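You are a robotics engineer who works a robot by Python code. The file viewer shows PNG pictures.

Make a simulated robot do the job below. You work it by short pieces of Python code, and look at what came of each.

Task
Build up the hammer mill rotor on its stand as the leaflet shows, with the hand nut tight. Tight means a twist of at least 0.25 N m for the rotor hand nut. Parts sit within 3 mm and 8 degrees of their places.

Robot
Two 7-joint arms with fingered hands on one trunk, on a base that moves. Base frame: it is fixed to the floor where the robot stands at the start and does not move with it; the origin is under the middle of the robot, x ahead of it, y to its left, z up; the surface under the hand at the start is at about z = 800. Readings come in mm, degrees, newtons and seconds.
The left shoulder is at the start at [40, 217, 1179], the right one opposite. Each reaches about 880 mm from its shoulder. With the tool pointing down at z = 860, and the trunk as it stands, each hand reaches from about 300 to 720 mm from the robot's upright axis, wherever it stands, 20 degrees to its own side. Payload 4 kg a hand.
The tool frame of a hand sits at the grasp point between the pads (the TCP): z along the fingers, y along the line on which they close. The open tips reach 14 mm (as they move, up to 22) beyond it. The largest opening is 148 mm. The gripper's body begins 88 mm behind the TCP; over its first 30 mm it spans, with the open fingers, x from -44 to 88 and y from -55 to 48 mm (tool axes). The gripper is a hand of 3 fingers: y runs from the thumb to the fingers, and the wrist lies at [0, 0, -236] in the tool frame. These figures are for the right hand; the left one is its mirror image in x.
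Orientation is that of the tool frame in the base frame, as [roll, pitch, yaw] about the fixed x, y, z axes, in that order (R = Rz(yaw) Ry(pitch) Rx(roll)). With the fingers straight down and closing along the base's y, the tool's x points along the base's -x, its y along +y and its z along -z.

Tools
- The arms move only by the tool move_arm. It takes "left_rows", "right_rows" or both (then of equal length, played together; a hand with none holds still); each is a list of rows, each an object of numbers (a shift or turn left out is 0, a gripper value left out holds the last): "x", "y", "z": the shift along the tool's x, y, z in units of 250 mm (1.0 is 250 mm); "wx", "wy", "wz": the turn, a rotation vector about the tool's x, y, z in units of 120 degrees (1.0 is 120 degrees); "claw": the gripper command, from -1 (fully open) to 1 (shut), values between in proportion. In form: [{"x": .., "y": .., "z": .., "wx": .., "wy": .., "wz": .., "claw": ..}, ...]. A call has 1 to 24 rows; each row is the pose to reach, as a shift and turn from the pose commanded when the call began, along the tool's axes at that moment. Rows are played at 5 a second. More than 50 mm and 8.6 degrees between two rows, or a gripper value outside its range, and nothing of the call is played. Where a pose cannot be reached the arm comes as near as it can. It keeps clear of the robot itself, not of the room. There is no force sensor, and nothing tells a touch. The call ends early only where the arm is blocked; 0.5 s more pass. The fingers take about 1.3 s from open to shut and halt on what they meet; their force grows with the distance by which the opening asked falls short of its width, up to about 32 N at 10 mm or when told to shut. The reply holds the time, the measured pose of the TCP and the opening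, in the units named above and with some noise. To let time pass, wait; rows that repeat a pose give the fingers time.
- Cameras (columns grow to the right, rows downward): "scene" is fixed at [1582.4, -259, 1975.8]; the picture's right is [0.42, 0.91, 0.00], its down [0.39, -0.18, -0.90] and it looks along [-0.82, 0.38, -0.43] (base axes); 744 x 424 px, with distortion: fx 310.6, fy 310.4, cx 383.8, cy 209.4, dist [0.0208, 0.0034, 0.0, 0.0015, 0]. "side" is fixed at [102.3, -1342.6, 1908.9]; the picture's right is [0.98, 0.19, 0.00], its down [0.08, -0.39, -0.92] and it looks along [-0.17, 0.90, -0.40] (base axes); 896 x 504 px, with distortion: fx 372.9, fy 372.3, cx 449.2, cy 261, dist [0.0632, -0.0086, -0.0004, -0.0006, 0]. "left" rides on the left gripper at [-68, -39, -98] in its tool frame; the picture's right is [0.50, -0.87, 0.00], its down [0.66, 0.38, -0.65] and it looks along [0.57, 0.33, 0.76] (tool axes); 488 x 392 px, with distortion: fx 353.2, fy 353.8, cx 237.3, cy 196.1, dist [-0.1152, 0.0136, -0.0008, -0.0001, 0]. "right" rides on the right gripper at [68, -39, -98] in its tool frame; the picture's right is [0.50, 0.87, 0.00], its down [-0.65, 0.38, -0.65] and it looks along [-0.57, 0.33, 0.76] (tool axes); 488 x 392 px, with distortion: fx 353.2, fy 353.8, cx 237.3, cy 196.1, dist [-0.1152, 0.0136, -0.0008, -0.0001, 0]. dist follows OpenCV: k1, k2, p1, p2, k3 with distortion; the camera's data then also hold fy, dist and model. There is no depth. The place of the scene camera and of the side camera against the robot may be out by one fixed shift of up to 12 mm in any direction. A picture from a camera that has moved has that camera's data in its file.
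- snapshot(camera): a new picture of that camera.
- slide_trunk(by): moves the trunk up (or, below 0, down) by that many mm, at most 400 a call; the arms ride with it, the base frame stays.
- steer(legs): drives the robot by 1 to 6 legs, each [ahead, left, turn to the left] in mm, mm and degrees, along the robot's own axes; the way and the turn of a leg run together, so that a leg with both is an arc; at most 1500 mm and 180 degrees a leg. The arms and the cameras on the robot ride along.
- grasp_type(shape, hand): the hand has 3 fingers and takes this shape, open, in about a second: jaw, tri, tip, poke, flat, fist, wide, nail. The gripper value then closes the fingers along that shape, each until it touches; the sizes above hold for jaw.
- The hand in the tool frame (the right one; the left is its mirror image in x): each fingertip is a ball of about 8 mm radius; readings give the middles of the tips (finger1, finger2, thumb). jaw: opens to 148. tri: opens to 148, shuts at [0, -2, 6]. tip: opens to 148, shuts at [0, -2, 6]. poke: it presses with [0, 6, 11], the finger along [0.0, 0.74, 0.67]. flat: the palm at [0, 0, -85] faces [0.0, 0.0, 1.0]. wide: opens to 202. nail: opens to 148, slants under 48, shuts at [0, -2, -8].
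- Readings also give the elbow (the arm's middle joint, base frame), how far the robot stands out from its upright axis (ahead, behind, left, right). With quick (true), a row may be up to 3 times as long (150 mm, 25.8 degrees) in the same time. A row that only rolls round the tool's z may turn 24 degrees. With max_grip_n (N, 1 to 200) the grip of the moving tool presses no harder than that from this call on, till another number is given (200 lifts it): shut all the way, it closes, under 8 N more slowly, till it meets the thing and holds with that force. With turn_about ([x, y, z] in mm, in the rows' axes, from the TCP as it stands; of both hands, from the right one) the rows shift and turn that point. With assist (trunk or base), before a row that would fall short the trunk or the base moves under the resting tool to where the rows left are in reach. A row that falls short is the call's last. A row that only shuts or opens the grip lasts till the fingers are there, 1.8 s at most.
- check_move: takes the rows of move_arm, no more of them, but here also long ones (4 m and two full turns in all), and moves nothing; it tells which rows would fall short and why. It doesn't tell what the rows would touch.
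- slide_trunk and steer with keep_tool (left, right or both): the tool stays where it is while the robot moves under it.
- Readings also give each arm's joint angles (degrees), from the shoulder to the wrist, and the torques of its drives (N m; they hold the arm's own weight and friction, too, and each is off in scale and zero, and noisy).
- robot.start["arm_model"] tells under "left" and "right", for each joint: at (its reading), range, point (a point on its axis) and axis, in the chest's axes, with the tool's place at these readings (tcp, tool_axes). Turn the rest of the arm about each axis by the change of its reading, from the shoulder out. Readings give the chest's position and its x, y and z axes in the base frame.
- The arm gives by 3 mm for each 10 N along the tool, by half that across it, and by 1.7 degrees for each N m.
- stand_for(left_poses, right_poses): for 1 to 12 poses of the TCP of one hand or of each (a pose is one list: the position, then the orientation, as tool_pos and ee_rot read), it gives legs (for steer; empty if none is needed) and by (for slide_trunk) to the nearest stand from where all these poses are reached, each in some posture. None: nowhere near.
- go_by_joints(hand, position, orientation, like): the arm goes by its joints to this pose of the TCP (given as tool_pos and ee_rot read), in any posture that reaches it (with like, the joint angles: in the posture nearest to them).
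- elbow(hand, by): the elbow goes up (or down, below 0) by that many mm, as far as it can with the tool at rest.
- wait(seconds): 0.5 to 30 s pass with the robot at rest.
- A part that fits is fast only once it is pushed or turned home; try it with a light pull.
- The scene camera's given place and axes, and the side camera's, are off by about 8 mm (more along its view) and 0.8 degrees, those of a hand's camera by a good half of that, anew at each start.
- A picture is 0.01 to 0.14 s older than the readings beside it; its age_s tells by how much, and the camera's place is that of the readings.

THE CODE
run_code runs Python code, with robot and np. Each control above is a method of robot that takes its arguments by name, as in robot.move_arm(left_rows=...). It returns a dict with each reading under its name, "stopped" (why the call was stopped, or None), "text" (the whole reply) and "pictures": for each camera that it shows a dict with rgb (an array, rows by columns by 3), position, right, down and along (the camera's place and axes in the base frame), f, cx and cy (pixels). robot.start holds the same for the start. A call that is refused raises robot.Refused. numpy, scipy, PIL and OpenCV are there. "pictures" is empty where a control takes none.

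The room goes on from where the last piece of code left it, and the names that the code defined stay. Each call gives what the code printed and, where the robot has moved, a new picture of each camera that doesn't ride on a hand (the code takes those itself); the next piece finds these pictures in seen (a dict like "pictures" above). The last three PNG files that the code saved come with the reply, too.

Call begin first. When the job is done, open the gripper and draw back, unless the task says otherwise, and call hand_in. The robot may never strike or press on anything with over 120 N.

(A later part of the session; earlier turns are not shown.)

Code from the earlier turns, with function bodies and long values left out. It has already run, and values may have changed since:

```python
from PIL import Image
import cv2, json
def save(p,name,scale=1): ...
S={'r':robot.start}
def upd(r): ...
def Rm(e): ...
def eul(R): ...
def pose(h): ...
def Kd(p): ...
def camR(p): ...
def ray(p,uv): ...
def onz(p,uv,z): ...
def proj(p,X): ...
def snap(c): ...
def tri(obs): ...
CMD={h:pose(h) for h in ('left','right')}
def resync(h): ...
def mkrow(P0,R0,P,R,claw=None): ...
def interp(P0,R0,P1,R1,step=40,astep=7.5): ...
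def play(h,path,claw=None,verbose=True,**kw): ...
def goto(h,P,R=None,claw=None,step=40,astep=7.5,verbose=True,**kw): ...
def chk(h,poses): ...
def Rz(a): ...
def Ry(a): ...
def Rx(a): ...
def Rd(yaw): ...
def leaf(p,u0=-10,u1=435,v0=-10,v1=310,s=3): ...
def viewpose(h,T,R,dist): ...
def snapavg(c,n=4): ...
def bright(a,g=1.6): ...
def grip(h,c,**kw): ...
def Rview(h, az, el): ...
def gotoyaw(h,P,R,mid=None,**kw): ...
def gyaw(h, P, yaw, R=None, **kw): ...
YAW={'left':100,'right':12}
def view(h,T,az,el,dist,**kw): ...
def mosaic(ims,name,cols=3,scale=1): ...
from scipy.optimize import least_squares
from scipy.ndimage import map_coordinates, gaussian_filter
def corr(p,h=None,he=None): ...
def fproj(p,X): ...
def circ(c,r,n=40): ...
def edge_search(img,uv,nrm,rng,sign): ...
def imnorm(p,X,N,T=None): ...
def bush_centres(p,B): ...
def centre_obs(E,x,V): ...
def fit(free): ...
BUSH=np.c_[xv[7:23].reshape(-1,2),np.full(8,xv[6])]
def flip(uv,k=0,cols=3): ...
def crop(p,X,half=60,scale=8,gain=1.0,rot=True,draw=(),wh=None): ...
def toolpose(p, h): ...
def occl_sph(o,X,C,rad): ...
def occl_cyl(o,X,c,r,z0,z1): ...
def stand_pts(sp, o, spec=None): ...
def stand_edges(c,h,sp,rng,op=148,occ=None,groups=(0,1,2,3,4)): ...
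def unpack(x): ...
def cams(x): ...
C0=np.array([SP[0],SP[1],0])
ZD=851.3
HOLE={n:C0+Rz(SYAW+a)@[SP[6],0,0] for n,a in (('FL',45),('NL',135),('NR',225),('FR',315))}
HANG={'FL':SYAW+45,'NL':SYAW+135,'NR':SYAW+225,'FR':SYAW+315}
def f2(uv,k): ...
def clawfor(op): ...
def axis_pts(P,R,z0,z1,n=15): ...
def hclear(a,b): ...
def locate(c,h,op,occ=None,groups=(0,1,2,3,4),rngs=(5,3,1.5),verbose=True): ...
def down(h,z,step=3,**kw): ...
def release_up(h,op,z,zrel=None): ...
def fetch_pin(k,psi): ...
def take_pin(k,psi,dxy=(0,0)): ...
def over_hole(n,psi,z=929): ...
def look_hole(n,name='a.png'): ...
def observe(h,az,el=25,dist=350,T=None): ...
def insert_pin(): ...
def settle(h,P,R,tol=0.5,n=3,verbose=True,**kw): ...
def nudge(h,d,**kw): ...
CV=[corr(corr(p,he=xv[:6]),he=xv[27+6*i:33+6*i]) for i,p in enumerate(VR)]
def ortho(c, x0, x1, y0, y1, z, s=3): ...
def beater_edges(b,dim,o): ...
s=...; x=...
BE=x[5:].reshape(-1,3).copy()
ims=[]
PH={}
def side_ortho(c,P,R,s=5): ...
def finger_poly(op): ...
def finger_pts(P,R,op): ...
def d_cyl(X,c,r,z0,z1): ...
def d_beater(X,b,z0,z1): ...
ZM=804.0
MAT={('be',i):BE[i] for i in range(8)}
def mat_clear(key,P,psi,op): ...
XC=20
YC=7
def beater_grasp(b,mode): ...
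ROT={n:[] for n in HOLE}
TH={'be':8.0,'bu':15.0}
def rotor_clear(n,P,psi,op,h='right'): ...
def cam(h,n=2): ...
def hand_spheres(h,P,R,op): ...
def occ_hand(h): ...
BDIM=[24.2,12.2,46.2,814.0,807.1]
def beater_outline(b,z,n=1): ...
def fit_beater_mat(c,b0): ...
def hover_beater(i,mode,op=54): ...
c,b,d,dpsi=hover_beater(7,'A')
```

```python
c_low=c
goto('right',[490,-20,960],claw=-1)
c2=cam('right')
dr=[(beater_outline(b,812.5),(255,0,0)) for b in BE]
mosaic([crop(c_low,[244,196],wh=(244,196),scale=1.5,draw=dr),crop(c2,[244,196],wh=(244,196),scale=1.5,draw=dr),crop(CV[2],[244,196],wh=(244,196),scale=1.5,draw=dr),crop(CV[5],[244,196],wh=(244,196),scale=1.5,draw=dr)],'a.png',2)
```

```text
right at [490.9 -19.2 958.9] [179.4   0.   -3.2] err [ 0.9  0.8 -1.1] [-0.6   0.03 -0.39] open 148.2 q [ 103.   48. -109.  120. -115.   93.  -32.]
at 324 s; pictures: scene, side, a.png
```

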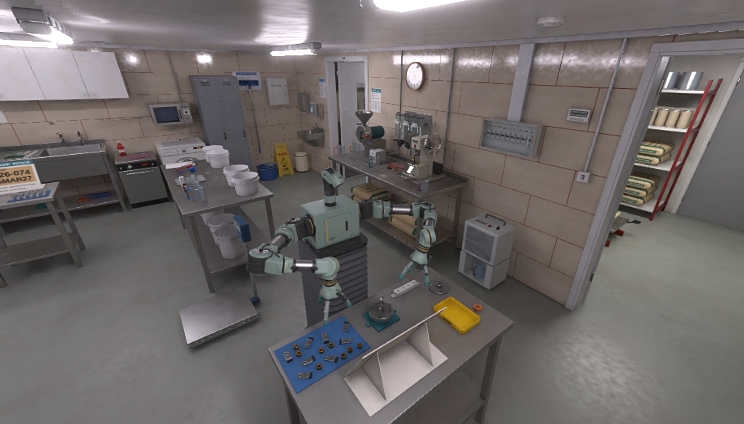

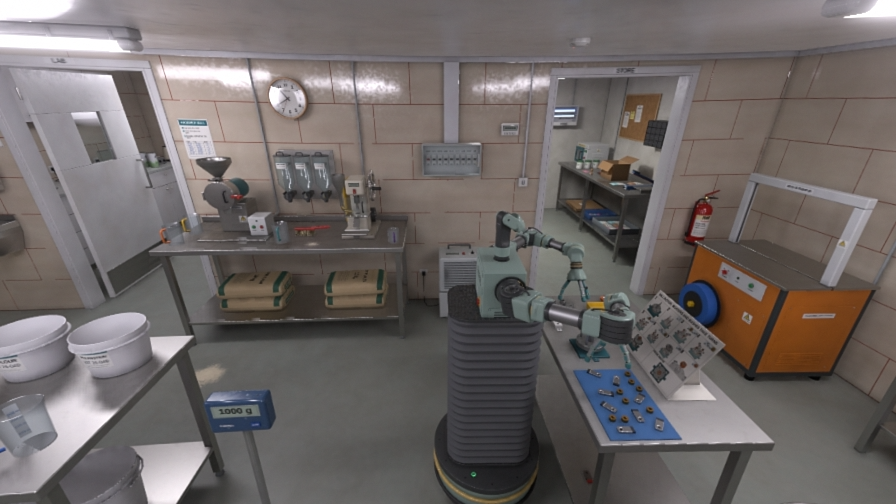

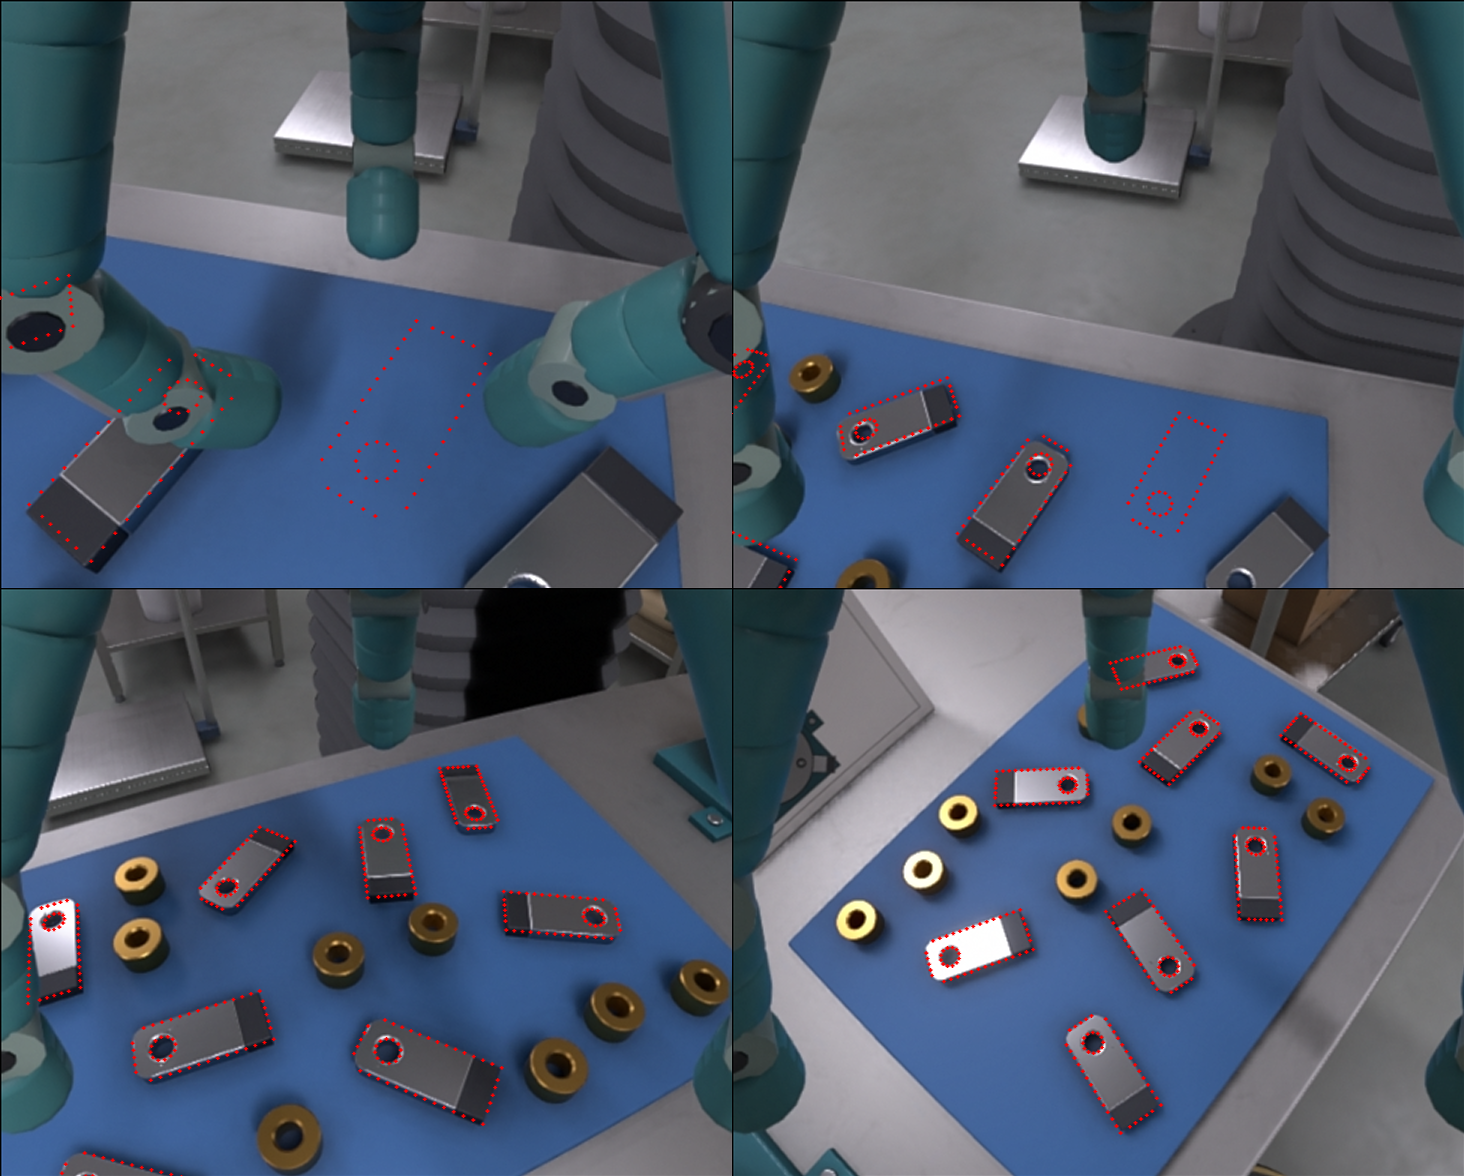

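```python
q=onz(c2,[[149.3,6.7],[106,47.3]],812.5); d=q[1]-q[0]; print(q)
BE[7]=[q[0][0],q[0][1],np.degrees(np.arctan2(d[1],d[0]))]; print(BE[7])
goto('right',[560,50,940],verbose=False); upd(robot.wait(seconds=0.5))
c3=cam('right'); BE[7]=fit_beater_mat(c3,BE[7].copy()); print(BE[7]); MAT['be',7]=BE[7]
for m in 'AB':
    P,psi=beater_grasp(BE[7],m); P[2]=ZM+13.5; print(m,psi,mat_clear(('be',7),P,psi,52))
cl=cam('left')
dr=[(beater_outline(b,812.5),(255,0,0)) for b in BE]+[(circ(b,13,16)[0],(255,0,0)) for b in BUSH]
mosaic([crop(c3,[244,196],wh=(244,196),scale=1.5,draw=dr),crop(cl,[244,196],wh=(244,196),scale=1.5,draw=dr)],'a.png',2)
```

```text
[[491.32  39.47 812.5 ]
 [453.45  57.66 812.5 ]]
[491.32  39.47 154.34]
beater fit 34 [-0.39  0.37  3.71] med 1.43
[490.94  39.84 158.06]
A 158.0557732429661 (np.float64(38.999647688175635), ('be', 0))
B -21.944226757033903 (np.float64(33.05588820351009), ('be', 0))
at 326 s; pictures: scene, side, a.png
```

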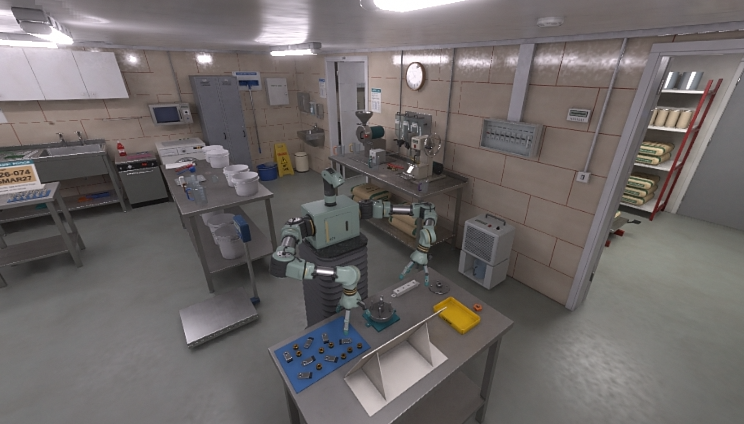

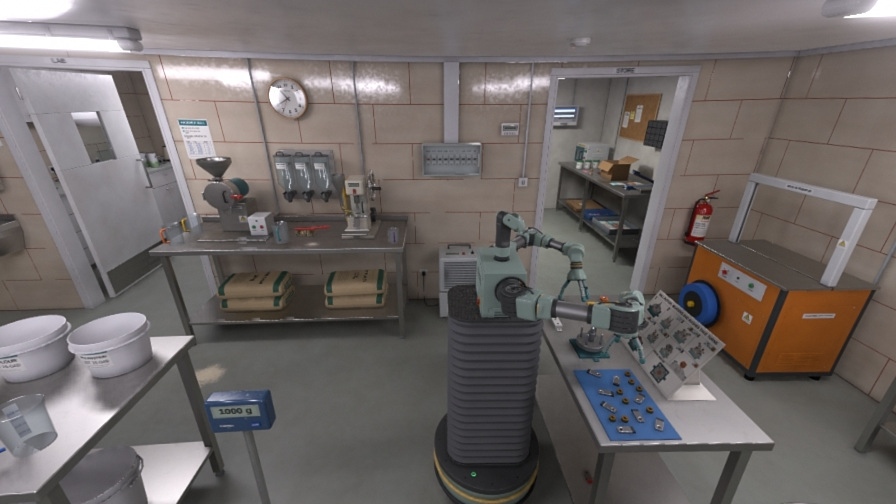

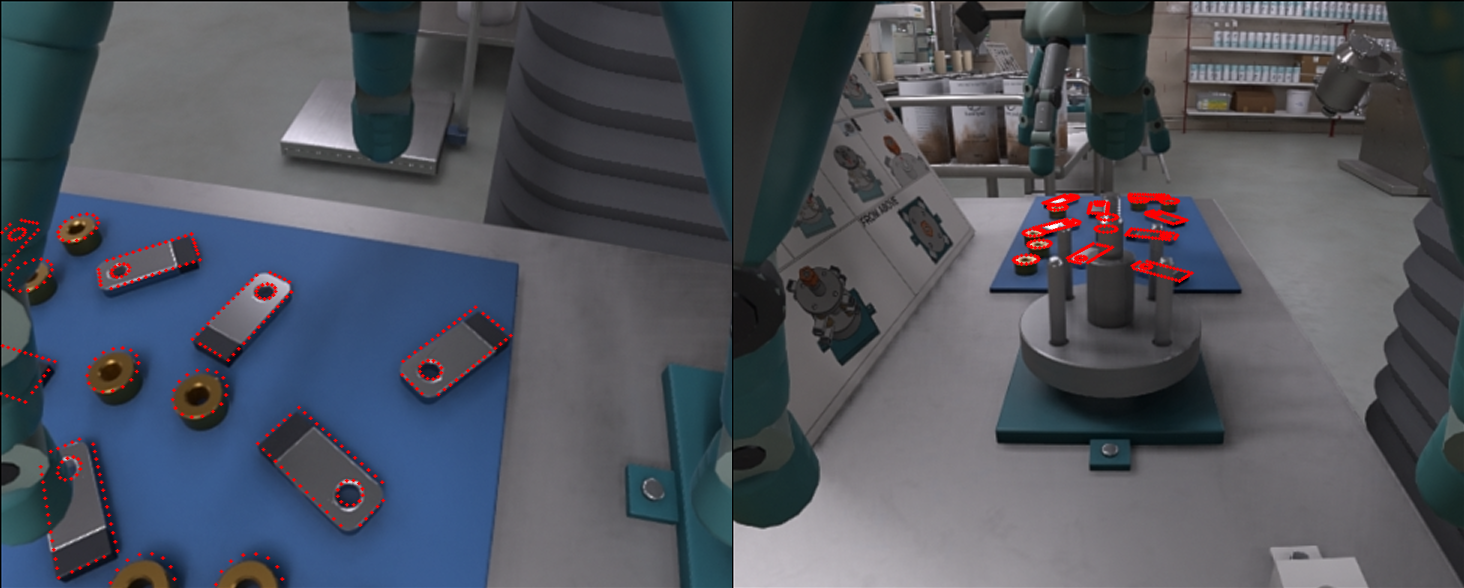

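```python
BDIM=[25.2,12.6,46.6,812.3,812.3]
def hover_beater(i,mode,op=54):
    P,psi=beater_grasp(BE[i],mode)
    Pc=CMD['right'][0]
    gyaw('right',[P[0],P[1],min(Pc[2],960)],psi,claw=clawfor(op),verbose=False)
    P[2]=880; goto('right',P,step=25,verbose=False); P[2]=850; goto('right',P,step=10); upd(robot.wait(seconds=0.5))
    return meas_beater(i,mode)
def meas_beater(i,mode):
    c=cam('right'); b=fit_beater_mat(c,BE[i]); G,psi2=beater_grasp(b,mode); Pt,Rt=c['tool']
    d=G-Pt; d[2]=0; dpsi=(psi2-(eul(Rt)[2]+180)+180)%360-180
    print('shift',d,'turn',dpsi)
    return c,b,d,dpsi
c,b,d,dpsi=hover_beater(7,'A')
cl=cam('left')
mosaic([crop(c,c['tool'][0]-[0,0,25],140,2.5,1.3,draw=[(beater_outline(b,812.3),(255,0,0))]),crop(cl,[470,40,830],50,7,1.3)],'a.png',2)
```

```text
right at [470.5  39.9 849.9] [179.8   0.  -22.1] err [ 0.73 -0.93 -0.1 ] [-0.19  0.07 -0.16] open 54.3 q [  86.   38. -108.  116. -128.   87.   -0.]
beater fit 30 [ 1.33 -0.08 -2.24] med 0.25
shift [1.91 4.2  0.  ] turn -1.9796237797882839
at 330 s; pictures: scene, side, a.png
```

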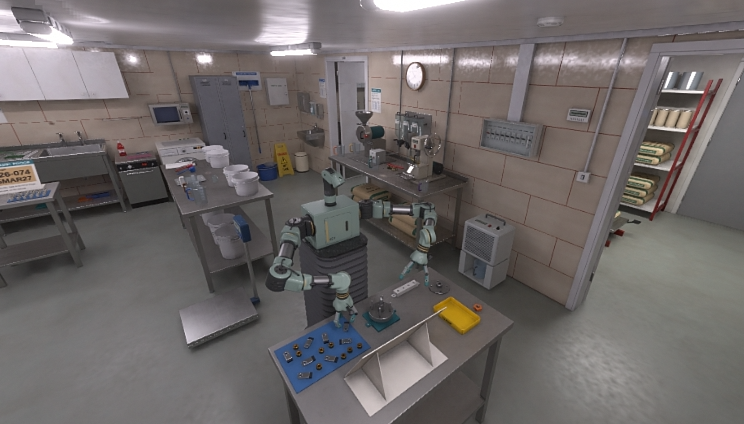

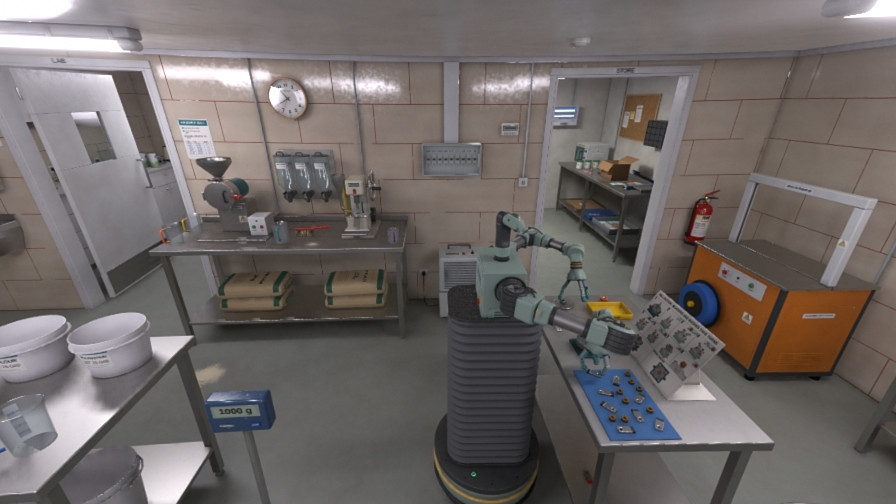

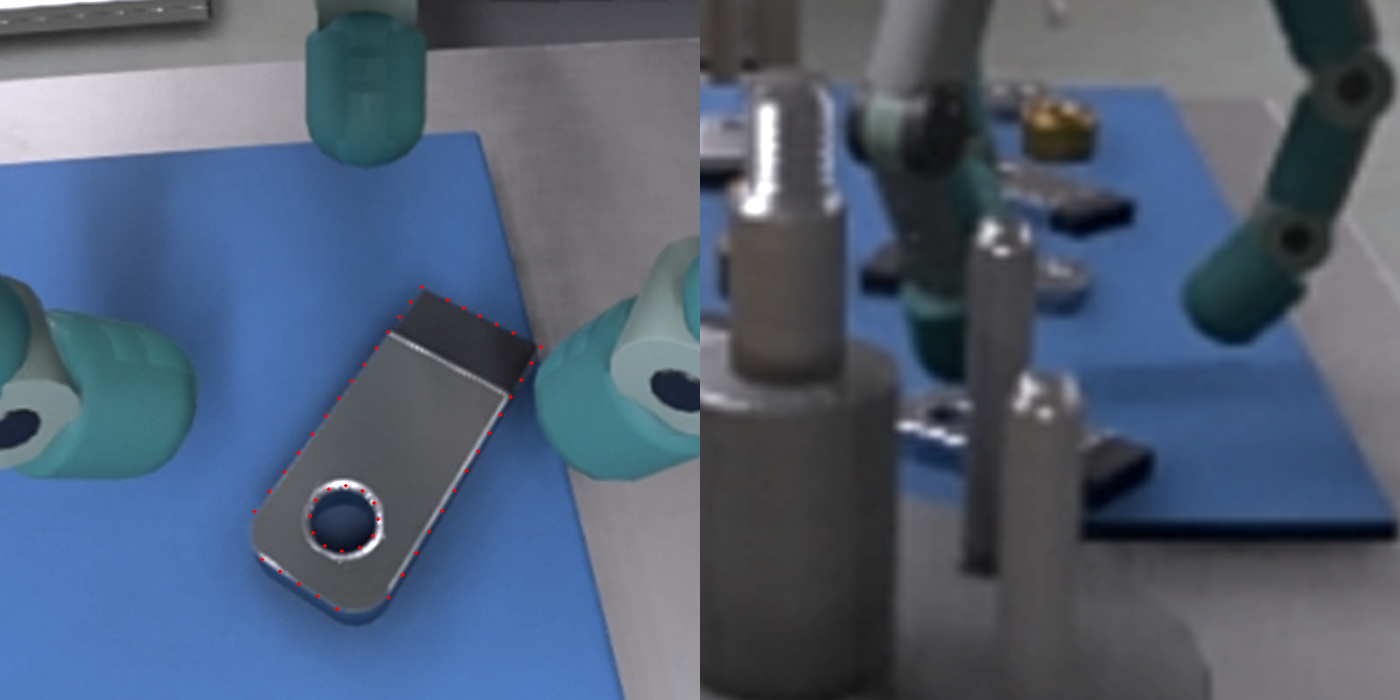

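```python
def nomR(sx):
    al=np.array([-sx*0.6535*np.cos(np.pi/6),0.6535*0.5,0.7569]); al/=np.linalg.norm(al); r=np.array([0.5,sx*np.sqrt(3)/2,0]); return np.stack([r,np.cross(al,r),al],1)
MOUNT={'right':(np.array([68,-39.25,-98]),nomR(1)),'left':(np.array([-68,-39.25,-98]),nomR(-1))}
print(nomR(1).T,nomR(-1).T)
c,b,d,dpsi=meas_beater(7,'A')
def adjust(h,d,dpsi=0,**kw):
    P,R=CMD[h]; YAW[h]+=dpsi; return goto(h,P+d,Rz(dpsi)@R,verbose=False,**kw)
adjust('right',d,dpsi)
for z in (828,822,820,819,818,817,816):
    e=down('right',z,step=6)
```

```text
[[ 0.5   0.87  0.  ]
 [-0.66  0.38 -0.65]
 [-0.57  0.33  0.76]] [[ 0.5  -0.87  0.  ]
 [ 0.66  0.38 -0.65]
 [ 0.57  0.33  0.76]]
beater fit 31 [ 1.34 -0.06 -2.19] med 0.2
shift [0.68 2.25 0.  ] turn -2.0358604857660225
z 828 err [ 0.85 -1.78  0.5 ] [-0.37  0.16 -0.12] tq [14.47, 0.13, 5.68, 0.52] open 54.3
z 822 err [ 0.15 -1.48 -0.4 ] [-0.32  0.25 -0.22] tq [13.84, -0.35, 5.48, 1.04] open 54.3
z 820 err [-0.15 -1.28  0.3 ] [-0.27  0.12 -0.12] tq [13.51, -0.29, 4.87, 0.41] open 54.4
z 819 err [-0.15 -1.38  1.3 ] [-0.27  0.12 -0.12] tq [13.07, 0.74, 4.97, 0.79] open 54.4
z 818 err [-0.05 -1.48  2.2 ] [-0.27  0.12 -0.12] tq [11.5, 1.37, 4.12, 0.49] open 54.7
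z 817 err [-0.05 -1.58  3.1 ] [-0.27  0.12 -0.12] tq [11.23, 0.8, 3.26, -0.03] open 54.8
z 816 err [-0.05 -1.48  4.2 ] [-0.37  0.16 -0.22] tq [10.96, 0.18, 3.02, -0.21] open 54.2
at 334 s; pictures: scene, side
```

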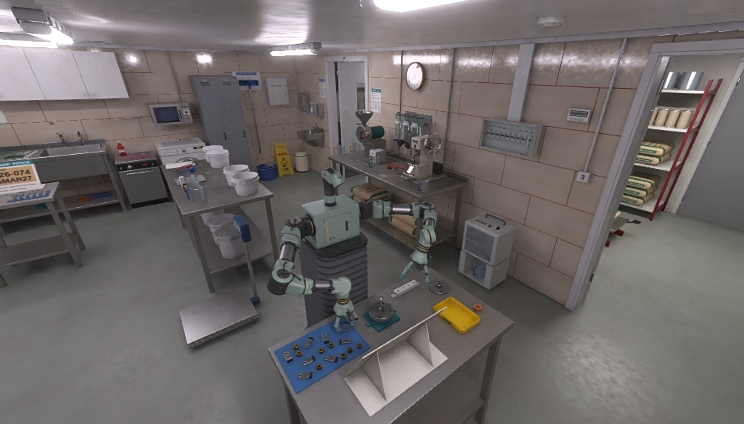

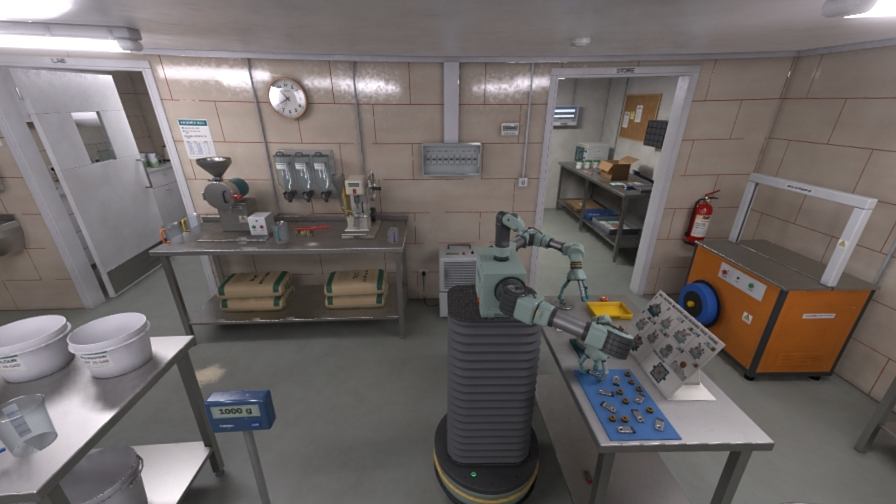

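```python
down('right',819.7)
c0=cam('right')
r=grip('right',1,max_grip_n=10); print(r['right_opening'],r['right_fingertips'],r['right_tool_pos'],r['right_joint torques'])
c1=cam('right')
down('right',828,step=3); print(S['r']['right_fingertips'])
c2=cam('right'); cl=cam('left')
mosaic([crop(q,[237,180],140,2.5,1.3) for q in (c0,c1,c2)]+[crop(cl,[470,40,820],50,7,1.3)],'a.png',2)
```

```text
z 819.7 err [-0.05 -1.58  0.7 ] [-0.41  0.07 -0.02] tq [12.72, 1.05, 4.46, 0.72] open 54.0
32.2 [[19.8, 12.0, 5.9], [-19.8, 11.7, 6.2], [-0.4, -26.1, 6.2]] [471.2, 40.5, 821.1] [12.39, 0.04, 4.47, 0.77, -0.08, -0.1, -0.21]
z 828 err [ 0.25 -1.58 -0.7 ] [-0.27  0.12 -0.02] tq [14.95, 0.08, 5.66, 0.55] open 20.1
[[6.7, 4.3, 3.3], [-7.6, 2.5, 2.4], [-0.3, -17.8, 3.6]]
at 337 s; pictures: scene, side, a.png
```

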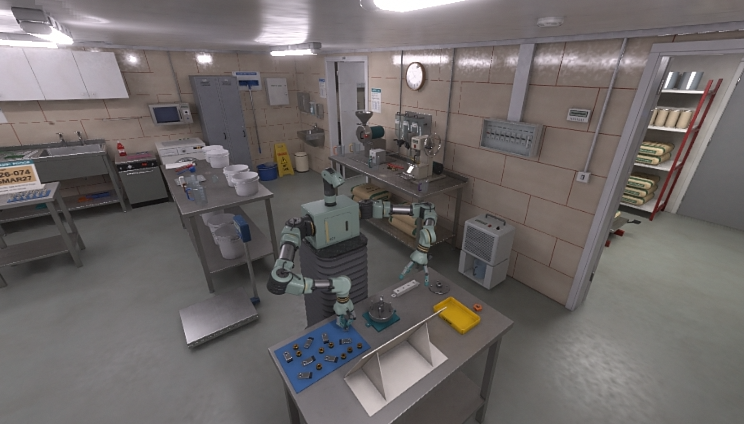

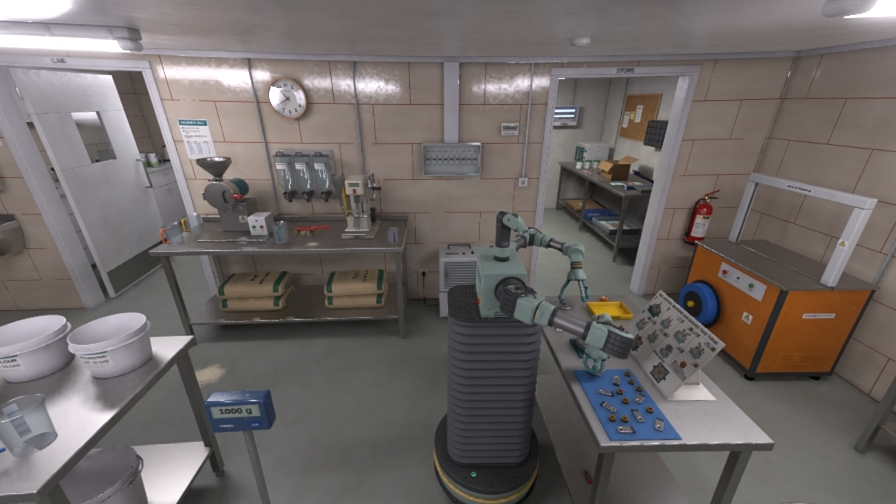

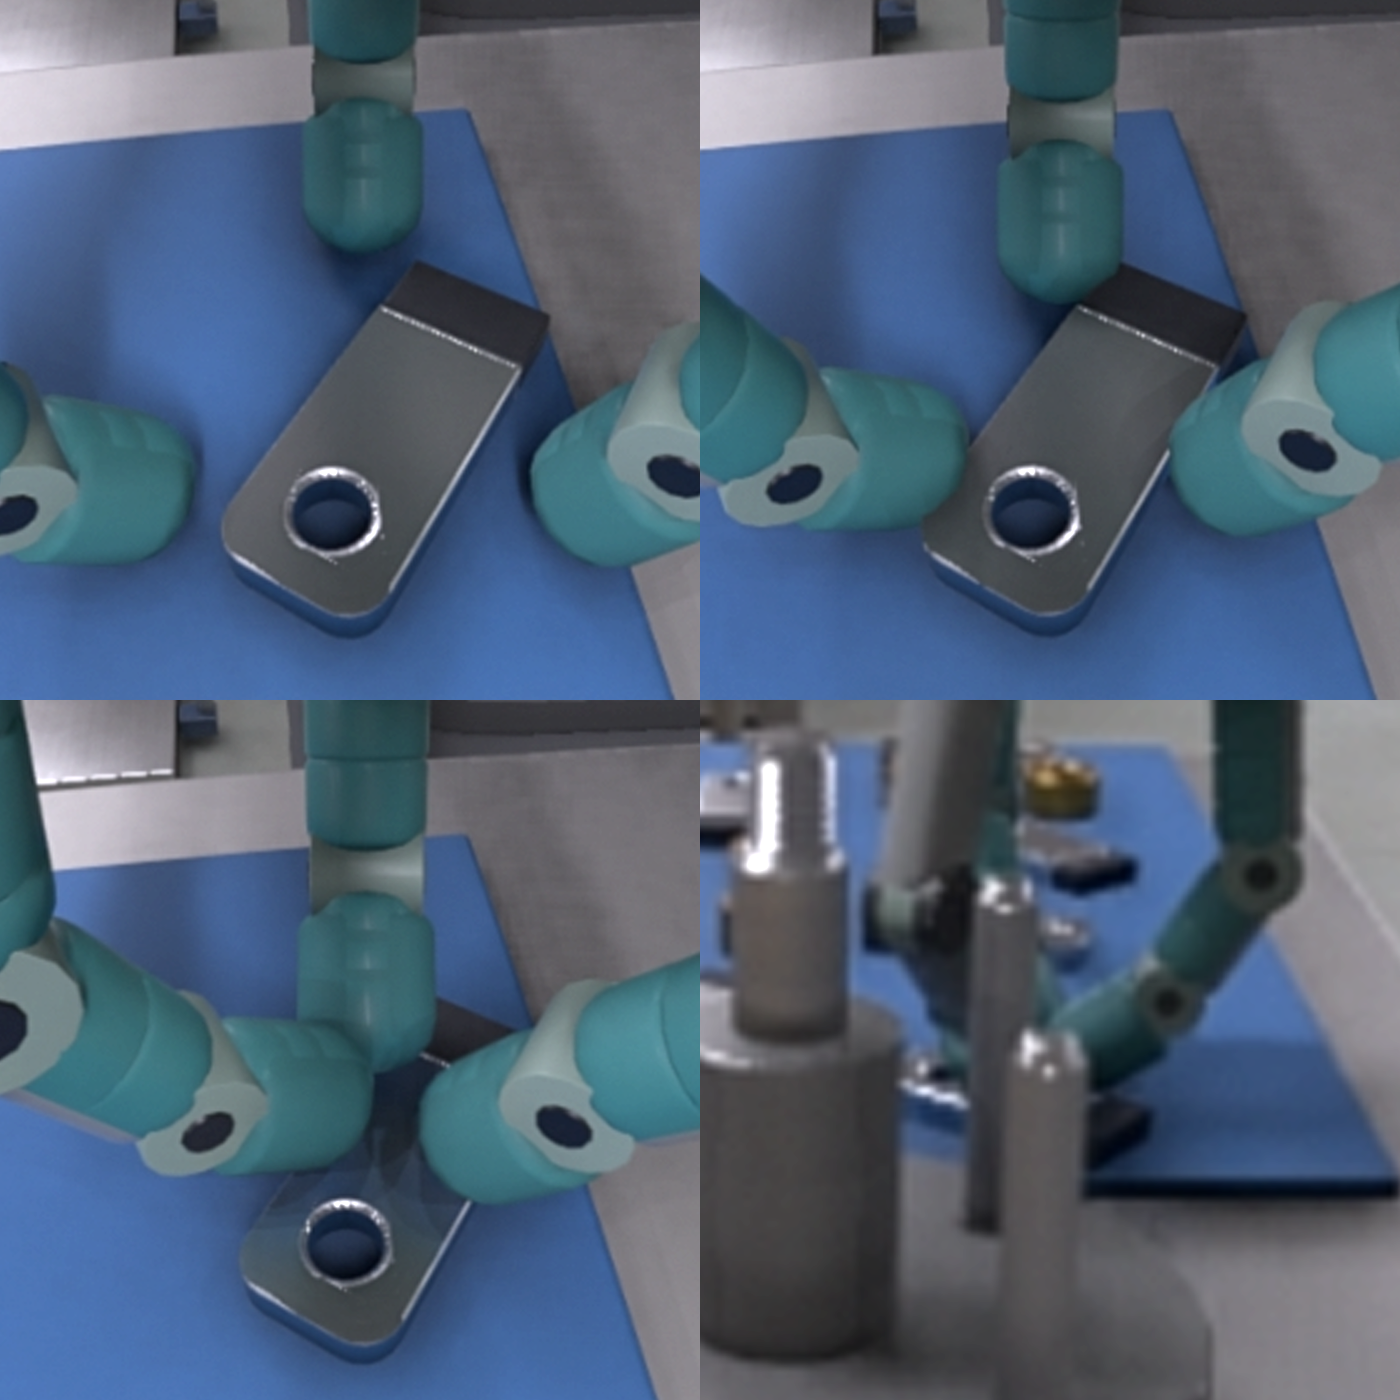

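```python
grip('right',clawfor(54)); down('right',850,step=10)
upd(robot.grasp_type(shape='nail',hand='right')); r=grip('right',clawfor(48)); print(r['right_opening'],r['right_fingertips'])
down('right',836,step=8); upd(robot.wait(seconds=0.5))
BE[7]=b.copy()
c,b,d,dpsi=meas_beater(7,'A'); adjust('right',d,dpsi)
ims=[]
for z in (820,815,812,810,809,808,807,806,805):
    e=down('right',z,step=6)
    if z==820: ims.append(crop(cam('right'),[237,180],140,2.5,1.3))
    if e[2]>2.0: break
ims.append(crop(cam('right'),[237,180],140,2.5,1.3)); print(S['r']['right_fingertips'])
mosaic(ims,'a.png',2)
```

```text
z 850 err [-1.05 -2.18 -1.3 ] [-0.27  0.12 -0.02] tq [15.12, 0.7, 6.0, 1.31] open 55.9
48.3 [[26.5, 16.2, -8.5], [-27.1, 14.7, -8.3], [-0.5, -32.4, -6.6]]
z 836 err [-0.35 -2.88  0.2 ] [-0.23  0.21 -0.02] tq [14.11, 0.04, 5.49, 0.24] open 48.4
beater fit 28 [0.21 1.7  0.21] med 0.2
shift [0.81 2.85 0.  ] turn 0.07137350721166058
z 820 err [-1.56 -1.32 -1.2 ] [-0.32  0.25 -0.19] tq [14.07, 0.46, 5.07, 1.38] open 48.4
z 815 err [-0.36 -1.02  0.5 ] [-0.27  0.12 -0.09] tq [14.77, -0.41, 5.27, 0.57] open 48.4
z 812 err [-0.16 -1.42 -0.6 ] [-0.27  0.12 -0.09] tq [13.88, -0.12, 5.49, 0.1] open 48.4
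z 810 err [-0.36 -0.62 -0.3 ] [-0.37  0.16 -0.09] tq [13.97, 0.31, 5.91, 1.52] open 48.4
z 809 err [-0.26 -1.62 -1.3 ] [-0.37  0.16 -0.19] tq [14.55, -0.35, 5.15, 0.45] open 48.4
z 808 err [-0.26 -2.22 -0.8 ] [-0.37  0.16 -0.09] tq [14.49, 1.36, 5.54, 0.51] open 48.4
z 807 err [-0.86 -2.12  0.7 ] [-0.37  0.16 -0.09] tq [14.59, 0.3, 6.17, 1.24] open 48.4
z 806 err [ 0.34 -2.02  0.4 ] [-0.37  0.16 -0.19] tq [14.23, 0.11, 5.12, 1.32] open 48.5
z 805 err [ 0.34 -2.02  1.3 ] [-0.32  0.25 -0.09] tq [14.03, 1.37, 5.03, 0.89] open 48.5
[[27.7, 16.1, -7.5], [-27.9, 15.4, -8.0], [-0.2, -31.8, -7.6]]
at 350 s; pictures: scene, side, a.png
```

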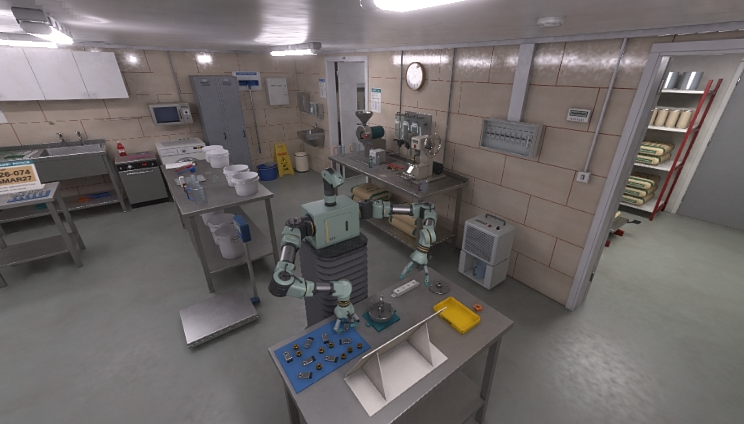

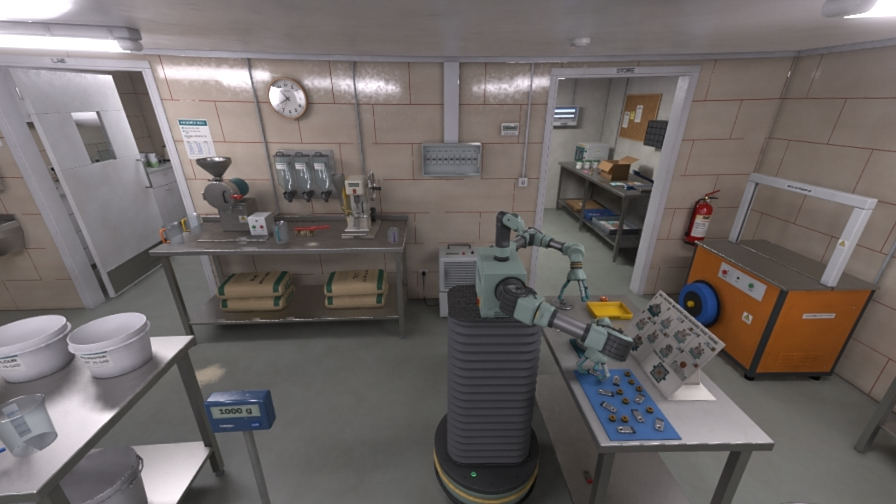

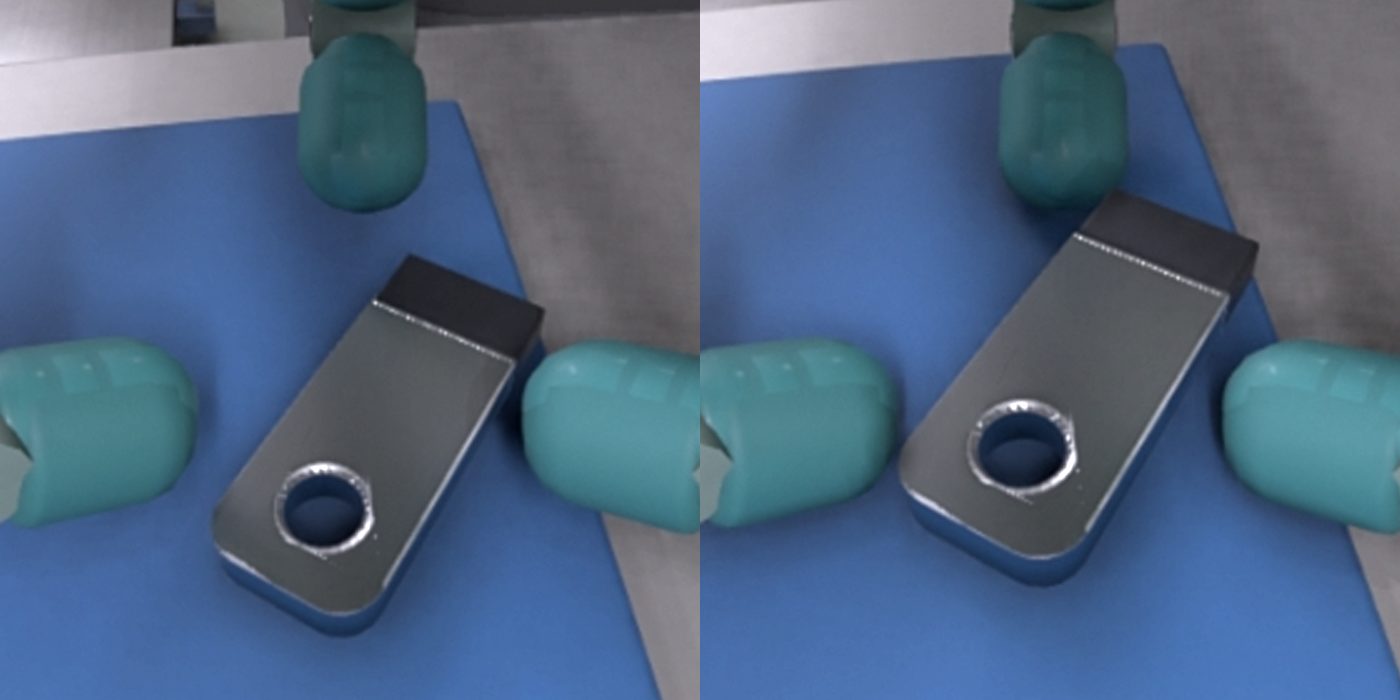

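```python
down('right',804)
r=grip('right',1,max_grip_n=7); print(r['right_opening'],r['right_fingertips'],r['right_tool_pos'],r['right_joint torques'])
c1=cam('right')
down('right',816,step=4); print(S['r']['right_fingertips'])
c2=cam('right'); cl=cam('left')
mosaic([crop(q,[237,180],140,2.5,1.3) for q in (c1,c2)]+[crop(cl,[470,40,820],50,7,1.3)],'a.png',2)
```

```text
z 804 err [ 0.44 -2.42  2.3 ] [-0.27  0.12 -0.19] tq [13.26, 0.54, 4.84, 0.75] open 48.5
35.3 [[20.7, 13.0, -7.7], [-20.3, 13.1, -7.4], [-0.6, -25.2, -8.7]] [471.5, 41.6, 805.6] [12.9, 1.24, 4.49, 0.5, 0.14, 0.16, -0.22]
z 816 err [ 0.64 -1.52  0.4 ] [-0.32  0.25 -0.09] tq [15.69, 0.96, 6.1, 0.96] open 28.7
[[17.4, 11.9, -9.7], [-14.6, 11.5, -10.2], [0.4, -23.9, -8.5]]
at 353 s; pictures: scene, side, a.png
```

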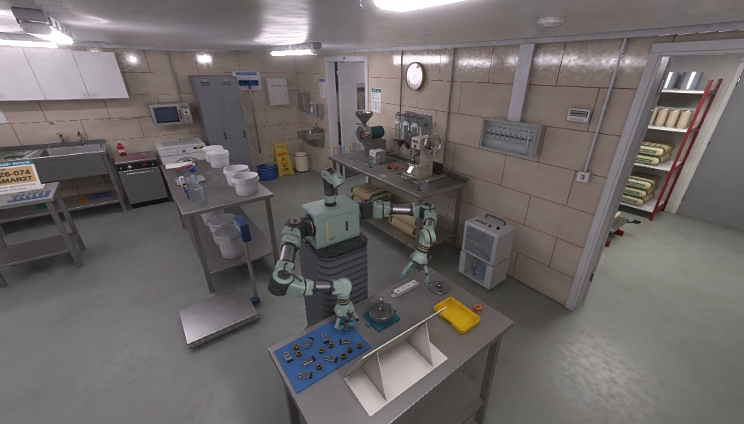

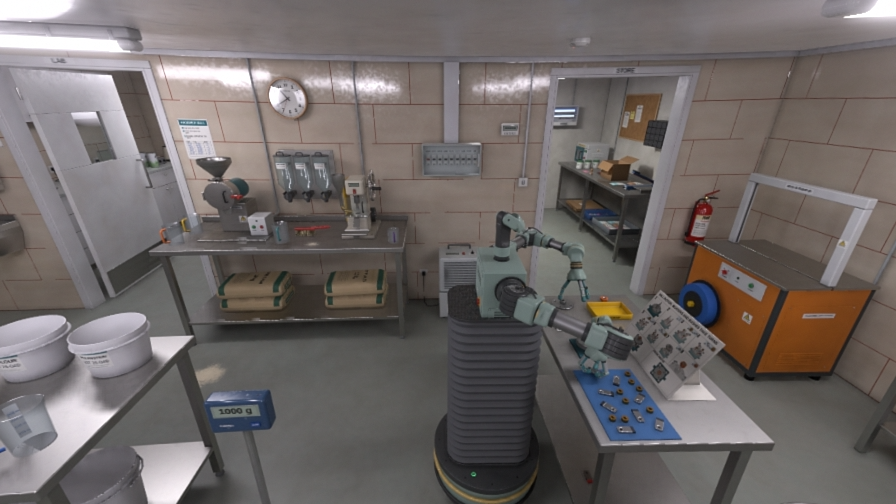

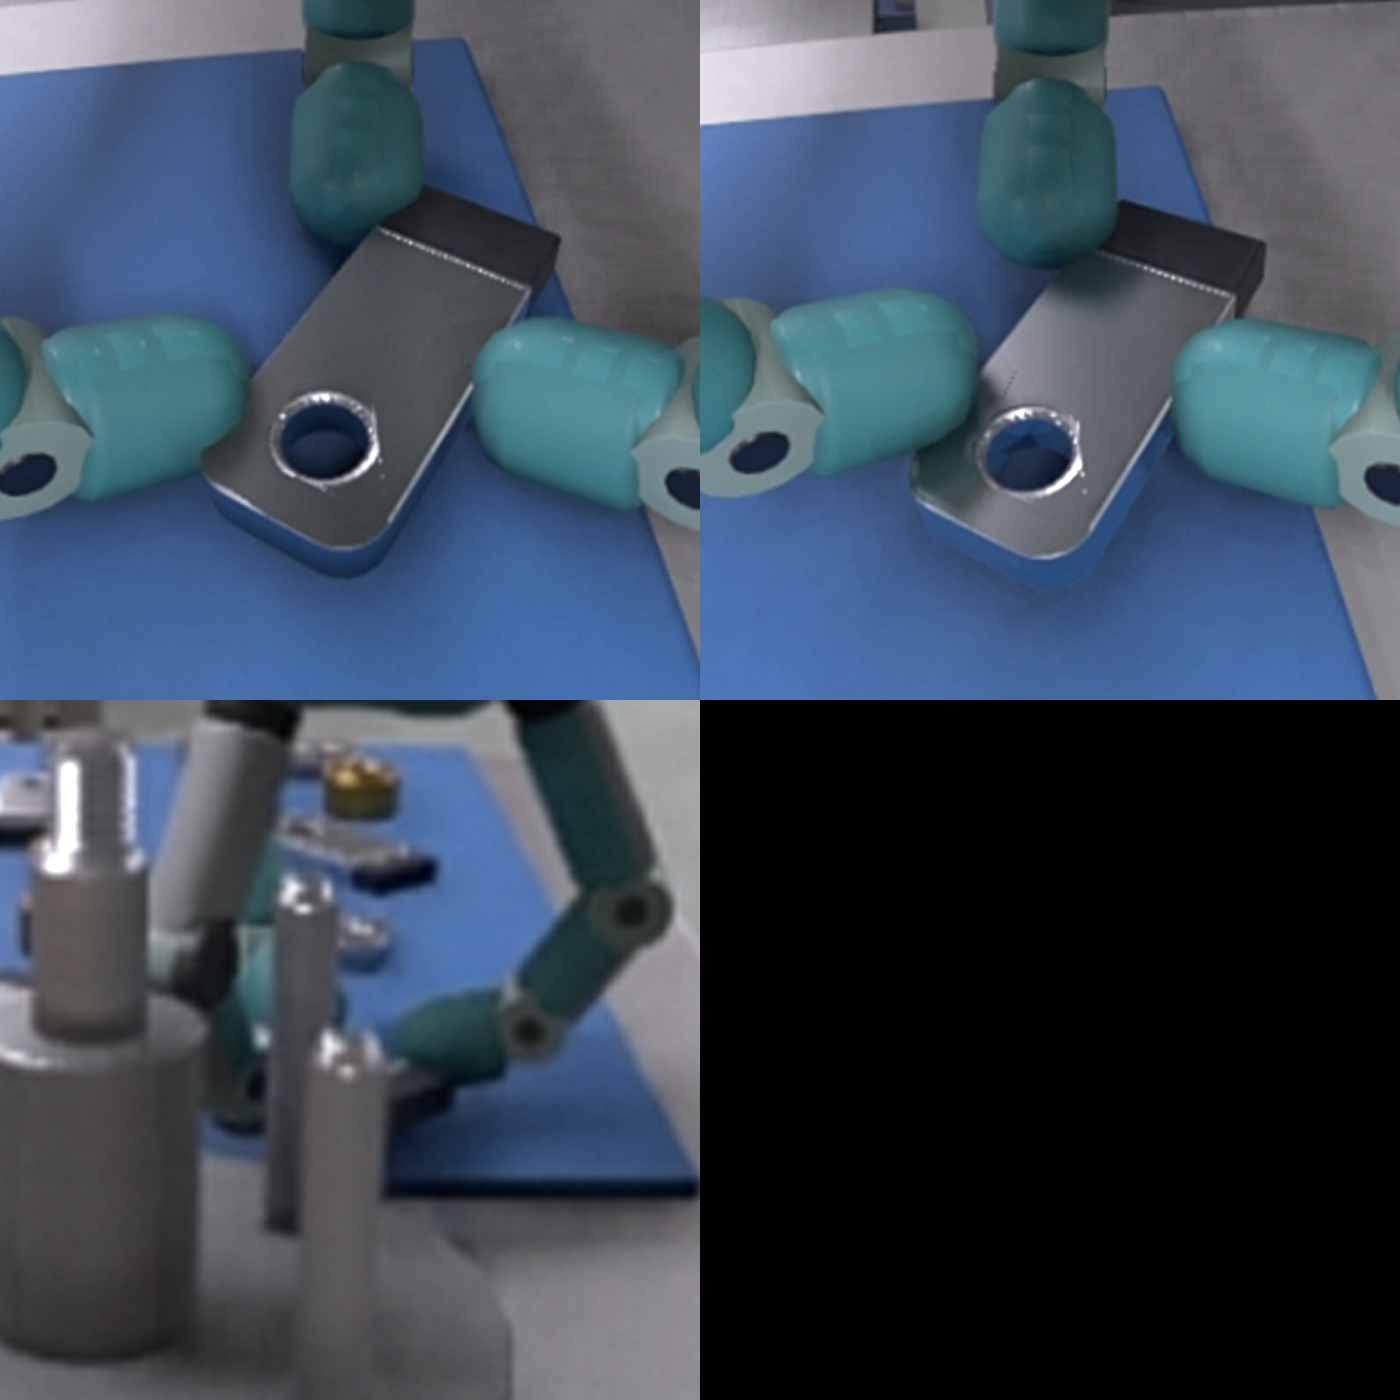

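```python
down('right',806.5,step=3); grip('right',clawfor(48)); down('right',836,step=8)
upd(robot.wait(seconds=0.5))
c=cam('right'); BE[7]=fit_beater_mat(c,b); MAT['be',7]=BE[7]; print(BE[7])
im=crop(c,c['tool'][0]-[0,0,15],140,2.5,1.3,draw=[(beater_outline(BE[7],812.3),(255,0,0))]); Image.fromarray(im).save('a.png')
SHAPE={'left':'tri','right':'nail'}
finger_poly_tri=finger_poly
def finger_poly_nail(op):
    rt=8+op/2; tip=np.array([rt+1,-8.]); dj=tip+[22,-7]; b=np.array([41,-92.]); d=dj-b; L=np.linalg.norm(d); u=d/L
    xx=(L*L+50**2-36**2)/(2*L); hh=np.sqrt(max(50**2-xx*xx,0)); mid=b+u*xx+np.array([u[1],-u[0]])*hh
    return np.array([b,mid,dj,tip])
MODE={'shape':None}
def finger_pts(P,R,op,shape=None):
    shape=shape or MODE['shape'] or 'tri'
    poly=finger_poly_nail(op) if (shape=='nail' and op<56) else finger_poly_tri(op); out=[]
    for a in (30,150,270):
        for i in range(3):
            for s in np.linspace(0,1,7):
                r,z=poly[i]*(1-s)+poly[i+1]*s; out.append([r*np.cos(np.radians(a)),r*np.sin(np.radians(a)),z])
    return P+np.array(out)@R.T
print(finger_poly_nail(38))
XC=30.3
def beater_grasp(b,mode):
    return np.array([b[0],b[1],0])+Rz(b[2])@[XC,0,0], (b[2]+{'T':90,'F':-150,'G':-30}[mode]+30)%360-30
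def mat_clear_all(key,P,psi,op):
    X=finger_pts(np.array(P,float),Rd(psi),op); out=[]
    for k,v in MAT.items():
        if k==key: continue
        out.append((round(float((d_beater(X,v,ZM,ZM+8) if k[0]=='be' else d_cyl(X,v,13,ZM,ZM+15)).min()-10),1),k))
    return [o for o in sorted(out) if o[0]<6]
ZM=805.5
for sh,z in (('nail',806),('tri',820)):
    MODE['shape']=sh
    for i in range(8):
        P,psi=beater_grasp(BE[i],'T'); P[2]=z
        print(sh,i,[round(beater_grasp(BE[i],m)[1]) for m in 'TF'],mat_clear_all(('be',i),P,psi,46))
MODE['shape']='nail'
```

```text
z 806.5 err [-0.06 -3.72  2.2 ] [-0.31  0.03 -0.09] tq [12.36, 1.06, 4.46, 1.24] open 28.4
z 836 err [-0.56 -1.42 -2.2 ] [-0.27  0.12 -0.09] tq [14.95, 0.42, 6.5, 0.68] open 48.6
beater fit 29 [0.08 0.66 0.01] med 0.09
[492.56  42.15 156.08]
[[ 41.   -92.  ]
 [ 64.59 -47.91]
 [ 50.   -15.  ]
 [ 28.    -8.  ]]
nail 0 [-15, 105] [(-10.4, ('bu', 6)), (-6.4, ('bu', 4)), (2.0, ('be', 7)), (2.9, ('be', 6))]
nail 1 [146, 266] [(-2.7, ('bu', 5)), (-0.9, ('bu', 4)), (-0.4, ('bu', 2))]
nail 2 [162, 282] [(-3.7, ('be', 3))]
nail 3 [192, 312] [(-9.5, ('bu', 0)), (-8.1, ('bu', 3)), (1.7, ('be', 2))]
nail 4 [103, 223] [(-9.4, ('bu', 1)), (2.1, ('bu', 0))]
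nail 5 [232, -8] [(0.5, ('bu', 1))]
nail 6 [87, 207] [(-5.5, ('bu', 4)), (-1.2, ('be', 5))]
nail 7 [246, 6] []
tri 0 [-15, 105] [(2.2, ('bu', 4)), (4.9, ('bu', 6))]
tri 1 [146, 266] [(-2.4, ('bu', 5))]
tri 2 [162, 282] []
tri 3 [192, 312] [(2.7, ('bu', 3))]
tri 4 [103, 223] [(2.2, ('bu', 0)), (5.7, ('bu', 1))]
tri 5 [232, -8] []
tri 6 [87, 207] [(-4.3, ('bu', 4))]
tri 7 [246, 6] []
at 357 s; pictures: scene, side, a.png
```

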